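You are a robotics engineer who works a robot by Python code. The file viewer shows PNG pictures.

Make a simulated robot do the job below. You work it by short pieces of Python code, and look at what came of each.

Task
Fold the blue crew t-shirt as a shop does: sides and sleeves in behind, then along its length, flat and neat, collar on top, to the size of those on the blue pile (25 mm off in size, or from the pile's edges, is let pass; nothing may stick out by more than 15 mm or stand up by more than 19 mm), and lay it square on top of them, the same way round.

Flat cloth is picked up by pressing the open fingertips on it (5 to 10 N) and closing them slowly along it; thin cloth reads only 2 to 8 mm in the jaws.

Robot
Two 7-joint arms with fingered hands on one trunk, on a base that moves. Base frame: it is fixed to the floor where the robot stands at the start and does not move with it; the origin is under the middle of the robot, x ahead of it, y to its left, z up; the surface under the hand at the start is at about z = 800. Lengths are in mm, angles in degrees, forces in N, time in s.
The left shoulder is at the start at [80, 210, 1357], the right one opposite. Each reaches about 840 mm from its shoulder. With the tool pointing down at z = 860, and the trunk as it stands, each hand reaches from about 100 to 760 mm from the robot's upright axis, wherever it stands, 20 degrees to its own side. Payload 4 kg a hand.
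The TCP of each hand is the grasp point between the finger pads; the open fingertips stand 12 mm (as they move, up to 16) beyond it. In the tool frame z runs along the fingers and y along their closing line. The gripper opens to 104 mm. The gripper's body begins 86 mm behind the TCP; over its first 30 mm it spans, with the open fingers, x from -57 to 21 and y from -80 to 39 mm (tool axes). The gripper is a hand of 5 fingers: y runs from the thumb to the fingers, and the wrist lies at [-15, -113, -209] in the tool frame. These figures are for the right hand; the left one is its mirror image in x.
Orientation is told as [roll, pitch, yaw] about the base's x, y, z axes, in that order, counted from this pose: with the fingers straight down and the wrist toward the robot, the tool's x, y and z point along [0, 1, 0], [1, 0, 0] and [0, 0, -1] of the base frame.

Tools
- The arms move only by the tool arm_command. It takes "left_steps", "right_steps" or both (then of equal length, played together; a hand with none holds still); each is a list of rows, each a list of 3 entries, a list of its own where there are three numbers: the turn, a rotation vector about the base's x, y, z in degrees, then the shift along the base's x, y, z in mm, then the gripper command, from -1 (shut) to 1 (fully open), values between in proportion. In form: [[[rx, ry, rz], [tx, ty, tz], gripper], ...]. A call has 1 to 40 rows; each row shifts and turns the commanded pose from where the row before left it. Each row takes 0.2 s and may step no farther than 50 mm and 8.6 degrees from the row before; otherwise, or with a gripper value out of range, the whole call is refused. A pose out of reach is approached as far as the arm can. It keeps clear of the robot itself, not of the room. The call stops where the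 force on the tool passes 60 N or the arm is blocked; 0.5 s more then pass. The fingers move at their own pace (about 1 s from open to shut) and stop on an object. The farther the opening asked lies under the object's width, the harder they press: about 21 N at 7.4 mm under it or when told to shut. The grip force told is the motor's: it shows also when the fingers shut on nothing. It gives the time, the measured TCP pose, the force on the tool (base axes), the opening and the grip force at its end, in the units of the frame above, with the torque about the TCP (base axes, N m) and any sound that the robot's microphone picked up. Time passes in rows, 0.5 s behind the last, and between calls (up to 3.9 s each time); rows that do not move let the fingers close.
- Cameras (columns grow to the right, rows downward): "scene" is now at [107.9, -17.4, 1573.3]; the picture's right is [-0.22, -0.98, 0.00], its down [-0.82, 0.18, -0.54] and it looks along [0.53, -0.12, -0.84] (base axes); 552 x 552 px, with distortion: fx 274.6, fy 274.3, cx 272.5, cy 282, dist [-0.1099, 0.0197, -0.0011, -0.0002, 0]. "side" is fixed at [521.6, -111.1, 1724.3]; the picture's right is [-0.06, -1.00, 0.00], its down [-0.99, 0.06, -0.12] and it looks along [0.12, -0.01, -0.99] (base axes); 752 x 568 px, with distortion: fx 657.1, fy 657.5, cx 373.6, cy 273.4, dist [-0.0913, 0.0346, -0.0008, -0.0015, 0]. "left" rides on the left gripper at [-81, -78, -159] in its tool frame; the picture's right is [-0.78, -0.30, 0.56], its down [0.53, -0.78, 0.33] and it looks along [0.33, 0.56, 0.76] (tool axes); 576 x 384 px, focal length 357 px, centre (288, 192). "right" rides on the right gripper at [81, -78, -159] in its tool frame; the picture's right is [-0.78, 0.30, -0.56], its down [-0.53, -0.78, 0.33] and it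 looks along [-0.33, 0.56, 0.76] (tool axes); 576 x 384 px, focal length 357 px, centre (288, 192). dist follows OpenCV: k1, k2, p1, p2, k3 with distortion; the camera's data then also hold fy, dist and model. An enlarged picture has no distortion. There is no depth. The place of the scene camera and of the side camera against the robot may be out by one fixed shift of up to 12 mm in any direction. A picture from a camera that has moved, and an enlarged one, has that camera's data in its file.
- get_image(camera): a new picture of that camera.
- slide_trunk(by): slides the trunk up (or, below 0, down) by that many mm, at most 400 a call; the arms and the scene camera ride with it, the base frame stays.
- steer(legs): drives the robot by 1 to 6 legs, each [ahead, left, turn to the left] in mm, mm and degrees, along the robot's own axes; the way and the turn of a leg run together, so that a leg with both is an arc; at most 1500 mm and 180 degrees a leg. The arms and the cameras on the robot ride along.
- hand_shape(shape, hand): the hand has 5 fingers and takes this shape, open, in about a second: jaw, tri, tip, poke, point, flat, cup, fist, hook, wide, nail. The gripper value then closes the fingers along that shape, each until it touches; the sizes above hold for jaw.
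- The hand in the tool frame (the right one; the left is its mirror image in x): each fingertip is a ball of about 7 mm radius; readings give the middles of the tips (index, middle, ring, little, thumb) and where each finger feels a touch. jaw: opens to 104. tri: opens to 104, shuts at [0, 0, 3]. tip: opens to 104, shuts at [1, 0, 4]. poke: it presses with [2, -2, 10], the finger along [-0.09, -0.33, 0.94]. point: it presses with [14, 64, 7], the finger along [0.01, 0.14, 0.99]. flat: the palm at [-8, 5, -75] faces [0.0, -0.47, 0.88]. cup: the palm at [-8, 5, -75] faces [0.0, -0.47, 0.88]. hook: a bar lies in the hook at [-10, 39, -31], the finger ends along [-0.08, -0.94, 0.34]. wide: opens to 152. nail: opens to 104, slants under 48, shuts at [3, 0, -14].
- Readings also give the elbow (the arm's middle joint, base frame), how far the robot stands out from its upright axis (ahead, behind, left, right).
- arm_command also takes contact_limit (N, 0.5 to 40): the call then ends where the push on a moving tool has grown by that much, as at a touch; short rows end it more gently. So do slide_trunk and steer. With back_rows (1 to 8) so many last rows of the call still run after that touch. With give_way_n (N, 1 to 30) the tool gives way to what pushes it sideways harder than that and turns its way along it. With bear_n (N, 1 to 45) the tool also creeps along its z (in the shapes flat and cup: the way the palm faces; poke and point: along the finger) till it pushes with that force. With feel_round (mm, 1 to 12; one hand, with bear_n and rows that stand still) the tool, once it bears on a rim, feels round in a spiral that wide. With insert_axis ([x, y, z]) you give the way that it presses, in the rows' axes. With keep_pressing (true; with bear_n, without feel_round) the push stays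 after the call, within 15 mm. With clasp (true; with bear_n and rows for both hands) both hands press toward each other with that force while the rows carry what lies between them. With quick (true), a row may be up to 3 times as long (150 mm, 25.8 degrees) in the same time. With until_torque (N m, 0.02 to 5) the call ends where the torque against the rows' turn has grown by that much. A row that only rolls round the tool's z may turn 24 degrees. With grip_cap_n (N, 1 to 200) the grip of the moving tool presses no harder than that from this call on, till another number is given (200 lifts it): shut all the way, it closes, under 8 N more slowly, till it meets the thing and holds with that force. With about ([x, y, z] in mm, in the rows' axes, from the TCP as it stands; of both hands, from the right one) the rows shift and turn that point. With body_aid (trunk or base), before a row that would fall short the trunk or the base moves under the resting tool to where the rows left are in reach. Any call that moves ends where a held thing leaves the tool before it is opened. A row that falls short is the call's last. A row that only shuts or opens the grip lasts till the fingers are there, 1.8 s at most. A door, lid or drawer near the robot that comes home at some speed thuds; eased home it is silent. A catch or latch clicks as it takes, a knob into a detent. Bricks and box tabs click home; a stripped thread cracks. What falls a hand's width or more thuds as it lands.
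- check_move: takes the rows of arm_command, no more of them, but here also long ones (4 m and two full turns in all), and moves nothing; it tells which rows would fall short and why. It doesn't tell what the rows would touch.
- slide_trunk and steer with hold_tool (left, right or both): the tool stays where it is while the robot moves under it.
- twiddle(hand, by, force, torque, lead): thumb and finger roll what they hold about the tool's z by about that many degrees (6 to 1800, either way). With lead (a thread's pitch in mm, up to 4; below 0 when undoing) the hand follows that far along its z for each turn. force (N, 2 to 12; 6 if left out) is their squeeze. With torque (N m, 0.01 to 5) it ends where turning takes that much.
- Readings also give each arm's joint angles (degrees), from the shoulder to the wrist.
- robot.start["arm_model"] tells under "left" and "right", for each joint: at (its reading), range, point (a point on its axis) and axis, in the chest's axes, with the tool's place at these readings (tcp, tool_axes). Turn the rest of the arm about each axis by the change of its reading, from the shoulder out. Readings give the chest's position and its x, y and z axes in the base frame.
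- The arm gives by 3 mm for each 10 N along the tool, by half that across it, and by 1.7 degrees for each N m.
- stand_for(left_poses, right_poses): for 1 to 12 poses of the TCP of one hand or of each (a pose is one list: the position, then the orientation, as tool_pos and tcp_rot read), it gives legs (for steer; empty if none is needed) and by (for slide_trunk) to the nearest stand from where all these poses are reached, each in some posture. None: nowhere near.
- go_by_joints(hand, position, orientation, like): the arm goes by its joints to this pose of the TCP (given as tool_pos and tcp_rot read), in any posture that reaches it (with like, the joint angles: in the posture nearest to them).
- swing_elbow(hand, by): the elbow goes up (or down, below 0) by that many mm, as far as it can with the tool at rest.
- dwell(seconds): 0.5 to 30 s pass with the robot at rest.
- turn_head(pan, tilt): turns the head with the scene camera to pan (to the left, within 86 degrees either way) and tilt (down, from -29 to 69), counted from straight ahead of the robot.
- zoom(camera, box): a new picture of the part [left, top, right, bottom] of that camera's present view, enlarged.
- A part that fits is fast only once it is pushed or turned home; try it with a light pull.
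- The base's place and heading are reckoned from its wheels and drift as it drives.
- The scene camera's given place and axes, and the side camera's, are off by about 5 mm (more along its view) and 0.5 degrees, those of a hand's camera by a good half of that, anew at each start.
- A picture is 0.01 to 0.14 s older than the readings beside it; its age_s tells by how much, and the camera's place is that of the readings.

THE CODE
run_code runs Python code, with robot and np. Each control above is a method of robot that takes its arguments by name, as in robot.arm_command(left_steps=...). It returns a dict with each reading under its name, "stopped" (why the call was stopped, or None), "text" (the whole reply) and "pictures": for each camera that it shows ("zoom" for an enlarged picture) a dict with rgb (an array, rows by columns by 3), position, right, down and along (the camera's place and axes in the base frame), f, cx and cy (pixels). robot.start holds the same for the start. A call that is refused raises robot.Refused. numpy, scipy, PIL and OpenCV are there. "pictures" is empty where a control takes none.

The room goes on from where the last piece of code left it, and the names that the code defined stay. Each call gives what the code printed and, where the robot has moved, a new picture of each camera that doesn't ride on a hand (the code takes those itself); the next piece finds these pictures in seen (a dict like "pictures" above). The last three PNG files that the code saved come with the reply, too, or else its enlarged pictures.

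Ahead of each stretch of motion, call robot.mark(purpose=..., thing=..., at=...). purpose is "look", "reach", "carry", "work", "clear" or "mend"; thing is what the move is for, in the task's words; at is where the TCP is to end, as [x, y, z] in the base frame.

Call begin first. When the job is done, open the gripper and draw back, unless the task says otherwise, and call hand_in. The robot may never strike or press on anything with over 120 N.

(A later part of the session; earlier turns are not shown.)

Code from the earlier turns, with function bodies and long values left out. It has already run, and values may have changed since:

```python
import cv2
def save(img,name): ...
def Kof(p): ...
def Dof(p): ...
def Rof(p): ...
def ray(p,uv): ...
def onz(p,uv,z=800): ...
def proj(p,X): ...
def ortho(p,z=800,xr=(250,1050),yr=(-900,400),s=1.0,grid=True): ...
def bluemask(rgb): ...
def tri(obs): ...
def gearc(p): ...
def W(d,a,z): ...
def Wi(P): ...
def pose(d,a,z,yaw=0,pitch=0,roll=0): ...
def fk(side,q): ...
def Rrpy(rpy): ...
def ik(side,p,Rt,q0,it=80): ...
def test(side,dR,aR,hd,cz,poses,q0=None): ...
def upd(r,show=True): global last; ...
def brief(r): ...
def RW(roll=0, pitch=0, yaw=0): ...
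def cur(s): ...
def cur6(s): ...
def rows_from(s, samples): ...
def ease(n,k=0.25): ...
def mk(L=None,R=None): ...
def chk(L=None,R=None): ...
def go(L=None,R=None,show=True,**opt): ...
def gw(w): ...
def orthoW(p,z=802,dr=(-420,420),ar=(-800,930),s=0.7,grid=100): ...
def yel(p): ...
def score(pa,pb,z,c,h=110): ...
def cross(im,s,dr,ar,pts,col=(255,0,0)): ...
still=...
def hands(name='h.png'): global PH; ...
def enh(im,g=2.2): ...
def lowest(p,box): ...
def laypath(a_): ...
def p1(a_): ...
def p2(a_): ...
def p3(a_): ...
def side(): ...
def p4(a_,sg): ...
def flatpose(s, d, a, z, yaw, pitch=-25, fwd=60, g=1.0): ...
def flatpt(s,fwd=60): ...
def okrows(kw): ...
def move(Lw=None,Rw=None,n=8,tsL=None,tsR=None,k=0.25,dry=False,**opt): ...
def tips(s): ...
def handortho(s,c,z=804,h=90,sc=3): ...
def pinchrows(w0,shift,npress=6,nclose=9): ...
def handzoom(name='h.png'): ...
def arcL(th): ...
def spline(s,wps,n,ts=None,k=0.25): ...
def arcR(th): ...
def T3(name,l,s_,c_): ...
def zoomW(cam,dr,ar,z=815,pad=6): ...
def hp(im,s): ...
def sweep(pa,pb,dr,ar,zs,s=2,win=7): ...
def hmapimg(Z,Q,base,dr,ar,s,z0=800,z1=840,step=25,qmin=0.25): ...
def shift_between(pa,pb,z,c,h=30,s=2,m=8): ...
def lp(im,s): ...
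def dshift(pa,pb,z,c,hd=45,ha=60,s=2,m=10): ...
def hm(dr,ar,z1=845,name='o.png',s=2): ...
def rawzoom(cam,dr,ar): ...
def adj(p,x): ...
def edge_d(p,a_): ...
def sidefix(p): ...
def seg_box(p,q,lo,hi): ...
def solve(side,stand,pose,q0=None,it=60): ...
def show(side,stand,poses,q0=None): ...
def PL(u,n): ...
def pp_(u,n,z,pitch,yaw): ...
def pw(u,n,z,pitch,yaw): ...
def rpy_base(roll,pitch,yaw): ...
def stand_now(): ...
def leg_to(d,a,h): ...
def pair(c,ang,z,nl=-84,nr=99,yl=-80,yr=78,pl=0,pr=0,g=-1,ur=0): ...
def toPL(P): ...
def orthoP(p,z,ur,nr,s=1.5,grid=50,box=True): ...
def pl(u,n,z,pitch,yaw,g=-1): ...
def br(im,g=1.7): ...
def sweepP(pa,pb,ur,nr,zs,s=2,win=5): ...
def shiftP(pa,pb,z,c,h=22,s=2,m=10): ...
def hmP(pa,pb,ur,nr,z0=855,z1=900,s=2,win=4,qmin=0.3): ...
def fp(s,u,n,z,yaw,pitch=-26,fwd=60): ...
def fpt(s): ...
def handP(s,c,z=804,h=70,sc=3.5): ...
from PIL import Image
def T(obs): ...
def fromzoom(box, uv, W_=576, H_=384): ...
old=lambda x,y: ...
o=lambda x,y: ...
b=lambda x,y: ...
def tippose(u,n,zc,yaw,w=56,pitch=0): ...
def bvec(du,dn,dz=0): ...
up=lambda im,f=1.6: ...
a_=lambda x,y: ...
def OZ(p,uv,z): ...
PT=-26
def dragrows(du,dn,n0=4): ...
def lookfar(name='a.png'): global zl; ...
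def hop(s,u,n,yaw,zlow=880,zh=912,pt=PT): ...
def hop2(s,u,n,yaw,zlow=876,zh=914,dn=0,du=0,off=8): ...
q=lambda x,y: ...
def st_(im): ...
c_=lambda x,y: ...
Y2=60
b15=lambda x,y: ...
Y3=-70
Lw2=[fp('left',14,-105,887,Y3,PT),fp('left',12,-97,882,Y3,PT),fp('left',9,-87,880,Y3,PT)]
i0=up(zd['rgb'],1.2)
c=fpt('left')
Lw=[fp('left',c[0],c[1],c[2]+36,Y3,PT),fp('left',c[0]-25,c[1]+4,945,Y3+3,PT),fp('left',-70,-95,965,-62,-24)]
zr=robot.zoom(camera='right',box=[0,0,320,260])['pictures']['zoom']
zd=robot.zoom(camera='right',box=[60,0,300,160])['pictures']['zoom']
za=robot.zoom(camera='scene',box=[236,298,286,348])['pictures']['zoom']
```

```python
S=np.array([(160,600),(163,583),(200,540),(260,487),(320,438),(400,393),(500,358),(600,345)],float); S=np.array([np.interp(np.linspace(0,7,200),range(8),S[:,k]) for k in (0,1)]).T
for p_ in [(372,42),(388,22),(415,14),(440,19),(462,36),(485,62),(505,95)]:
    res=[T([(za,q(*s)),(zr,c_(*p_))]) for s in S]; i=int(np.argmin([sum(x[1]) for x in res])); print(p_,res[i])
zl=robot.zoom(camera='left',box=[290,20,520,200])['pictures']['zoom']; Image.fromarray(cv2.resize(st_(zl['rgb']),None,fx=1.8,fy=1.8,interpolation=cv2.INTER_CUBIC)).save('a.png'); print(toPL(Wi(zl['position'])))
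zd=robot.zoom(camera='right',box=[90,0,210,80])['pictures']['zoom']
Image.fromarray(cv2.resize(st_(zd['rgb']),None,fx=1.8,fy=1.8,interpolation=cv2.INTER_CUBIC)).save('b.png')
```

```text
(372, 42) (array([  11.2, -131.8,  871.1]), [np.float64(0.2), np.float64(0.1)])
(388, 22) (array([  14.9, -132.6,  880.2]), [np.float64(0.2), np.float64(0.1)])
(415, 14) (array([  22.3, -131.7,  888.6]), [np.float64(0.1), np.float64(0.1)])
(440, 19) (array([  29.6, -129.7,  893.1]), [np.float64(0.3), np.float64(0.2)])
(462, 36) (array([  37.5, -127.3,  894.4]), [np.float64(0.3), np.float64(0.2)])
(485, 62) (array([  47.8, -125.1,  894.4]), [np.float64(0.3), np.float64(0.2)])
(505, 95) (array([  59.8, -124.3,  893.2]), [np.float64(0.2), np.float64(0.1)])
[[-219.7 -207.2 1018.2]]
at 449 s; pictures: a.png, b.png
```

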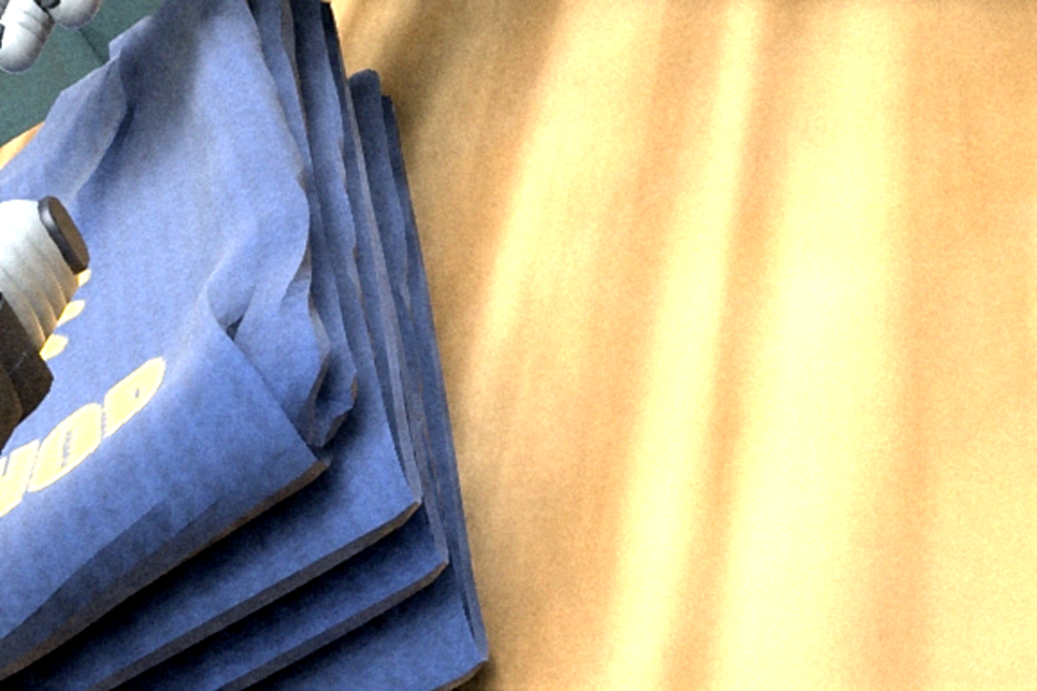

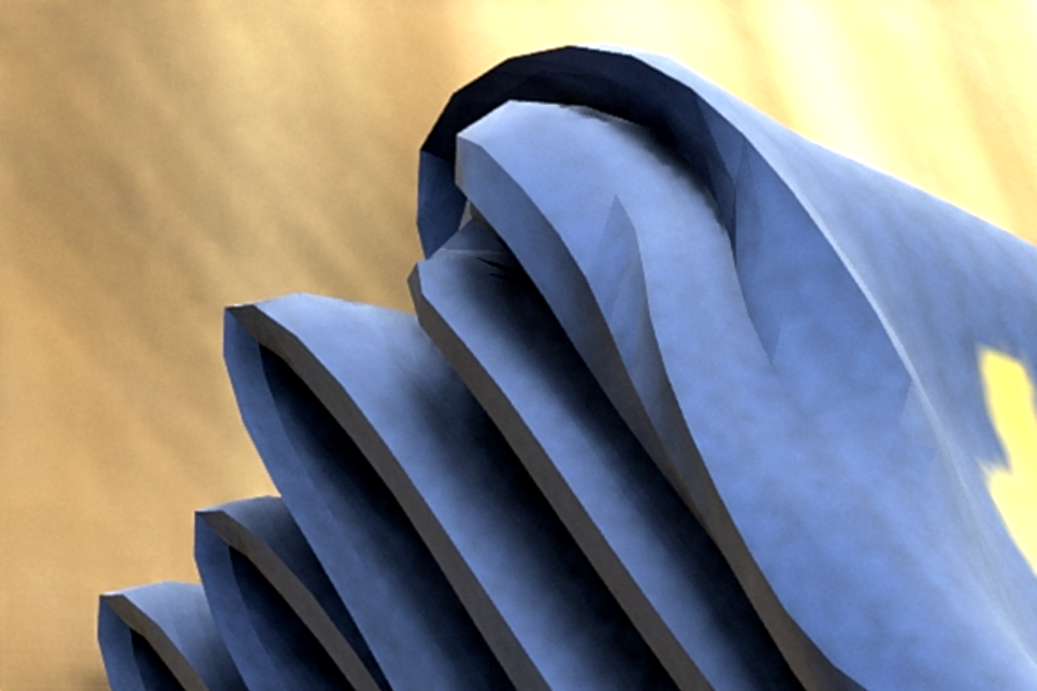

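```python
Lw=[fp('left',-150,-50,1040,-47,-23)]; Rw=[fp('right',260,-120,985,Y2,-25),fp('right',440,-85,1050,Y2,-23)]
robot.mark(purpose='clear',thing='hands clear of the blue pile',at=list(map(float,W(*Rw[-1][:3]))))
r=move(Lw,Rw,n=9)
zs2=robot.zoom(camera='scene',box=[215,195,385,365])['pictures']['zoom']; Image.fromarray(up(zs2['rgb'],1.6)).save('a.png')
Image.fromarray(br(orthoP(zs2,875,(-40,400),(-180,180),2))).save('b.png')
zr=robot.zoom(camera='right',box=[0,0,280,270])['pictures']['zoom']
Image.fromarray(hmP(zs2,zr,(0,400),(-160,170),855,905,s=2.2,win=5)).save('c.png')
```

```text
t 451.5 stopped None base [179.5, -778.8, -7.6] chest [180.6, -778.2, 1218.6]
  left dAz [-136.1  -94.5  981.9] rot [0.0, -22.9, -57.8] F [-3.6, 0.2, 0.0] w 0.0 g 0.0 q [  64.   12.  -13.  119.   75. -115.  -56.] elb [-386. -117.  920.]
  right dAz [  19.  -715.3  992.6] rot [-0.1, -23.4, 49.4] F [1.2, 1.0, -1.8] w 0.0 g 0.0 q [ 71.  48. -39.  77.  92. -98. -68.] elb [-308. -776. 1003.]
at 451 s; pictures: scene, side, a.png, b.png, c.png
```

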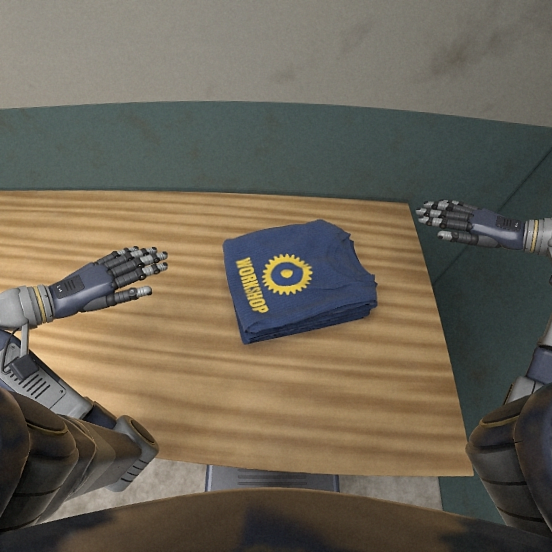

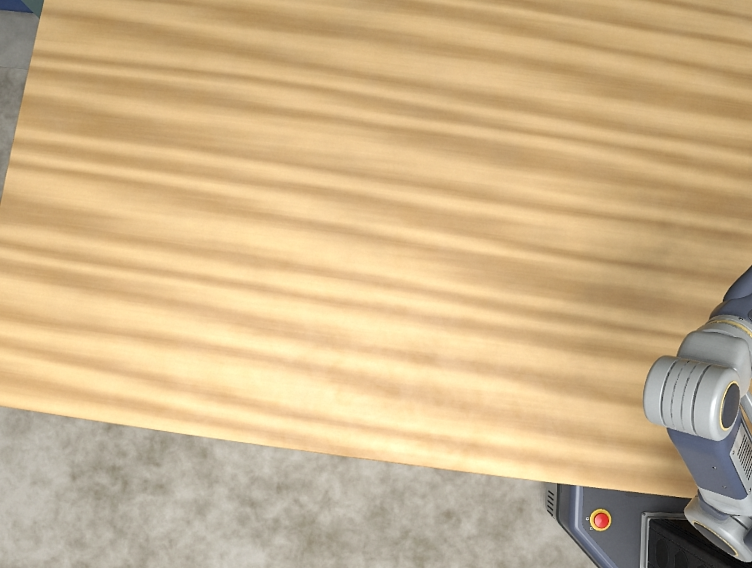

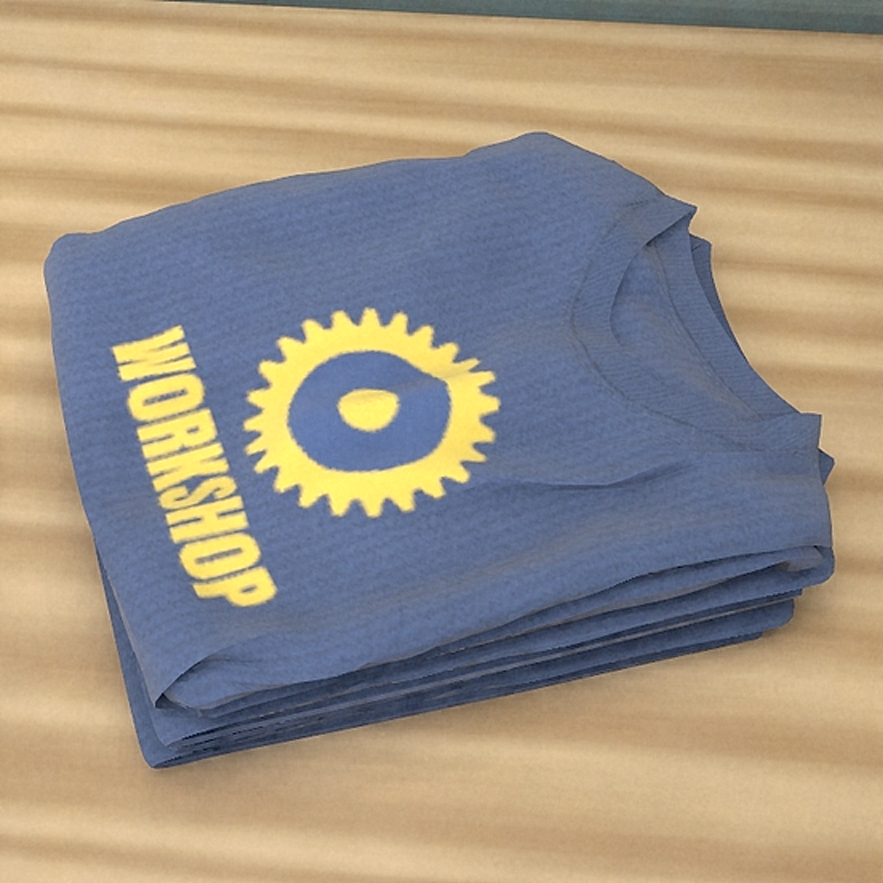

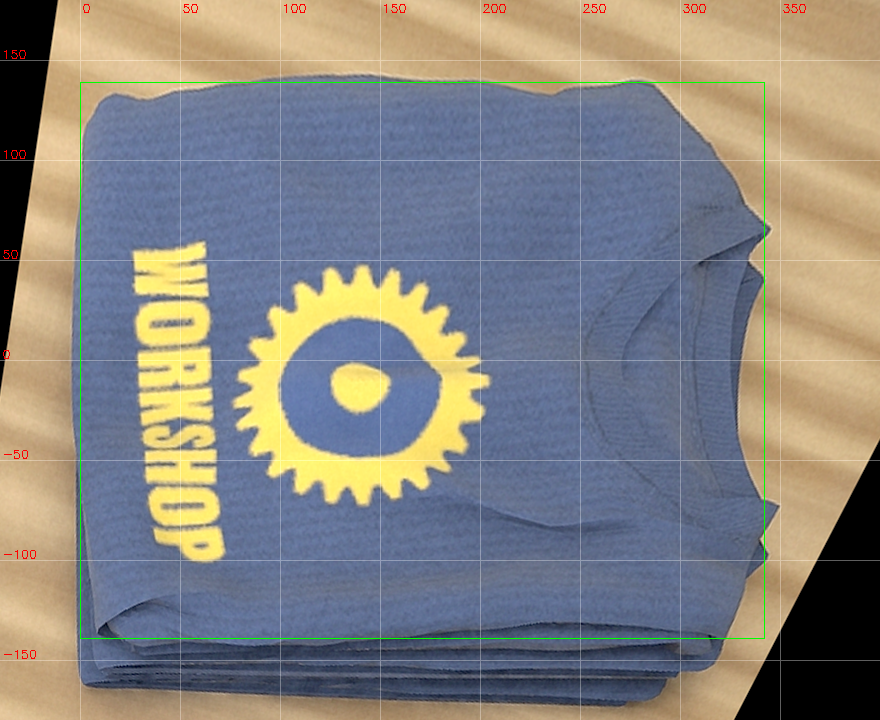

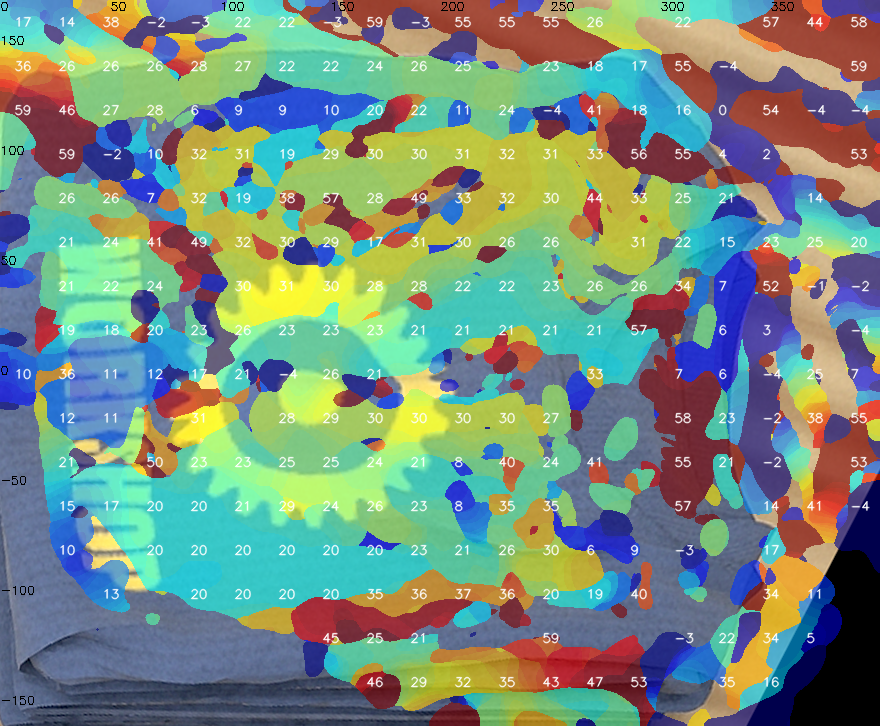

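```python
def cz(x,y): return ((x/1.8*260/384-90)*4.8,(y/1.8*260/384)*4.8)
P0=np.array(zd['position']); p0=toPL(Wi(P0))[0]; ps0=toPL(Wi(zs2['position']))[0]
for uv in [(505,95),(600,250),(640,310),(700,380),(760,445),(830,520),(890,600)]:
    d_=toPL(Wi(P0+ray(zd,cz(*uv))[0]))[0]-p0; out=[]
    for nn_ in (-100,-108,-116):   # crest as the scene camera sees it on the z=875 plane
        k=(nn_-ps0[1])/(875-ps0[2]); t=(nn_+k*(p0[2]-875)-p0[1])/(d_[1]-k*d_[2]); out.append(np.round(p0+t*d_).tolist())
    print(uv,out)
im=orthoP(zs2,875,(0,340),(-160,-60),3,20,False); Image.fromarray(st_(im)).save('a.png')
```

```text
(505, 95) [[36.0, -103.0, 882.0], [48.0, -114.0, 887.0], [59.0, -124.0, 893.0]]
(600, 250) [[97.0, -101.0, 876.0], [106.0, -111.0, 882.0], [115.0, -122.0, 888.0]]
(640, 310) [[121.0, -100.0, 875.0], [128.0, -111.0, 882.0], [136.0, -122.0, 888.0]]
(700, 380) [[151.0, -102.0, 879.0], [157.0, -113.0, 885.0], [163.0, -123.0, 891.0]]
(760, 445) [[178.0, -104.0, 884.0], [183.0, -115.0, 890.0], [187.0, -125.0, 895.0]]
(830, 520) [[207.0, -107.0, 889.0], [210.0, -117.0, 894.0], [213.0, -127.0, 900.0]]
(890, 600) [[231.0, -107.0, 890.0], [233.0, -117.0, 895.0], [235.0, -127.0, 900.0]]
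at 451 s; pictures: a.png
```

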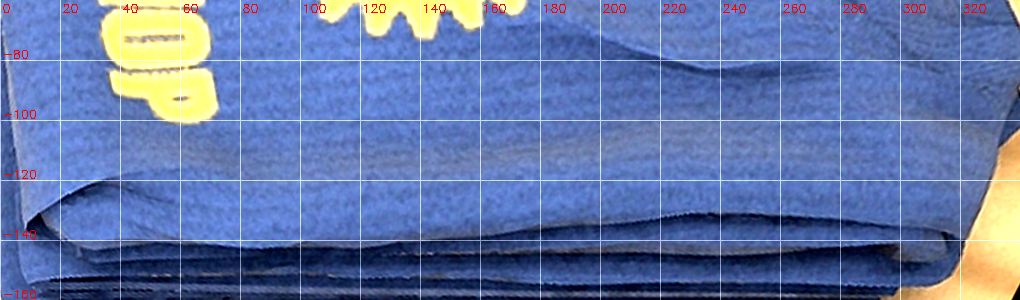

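Request:
hand_in()

```text
Handed in.
```

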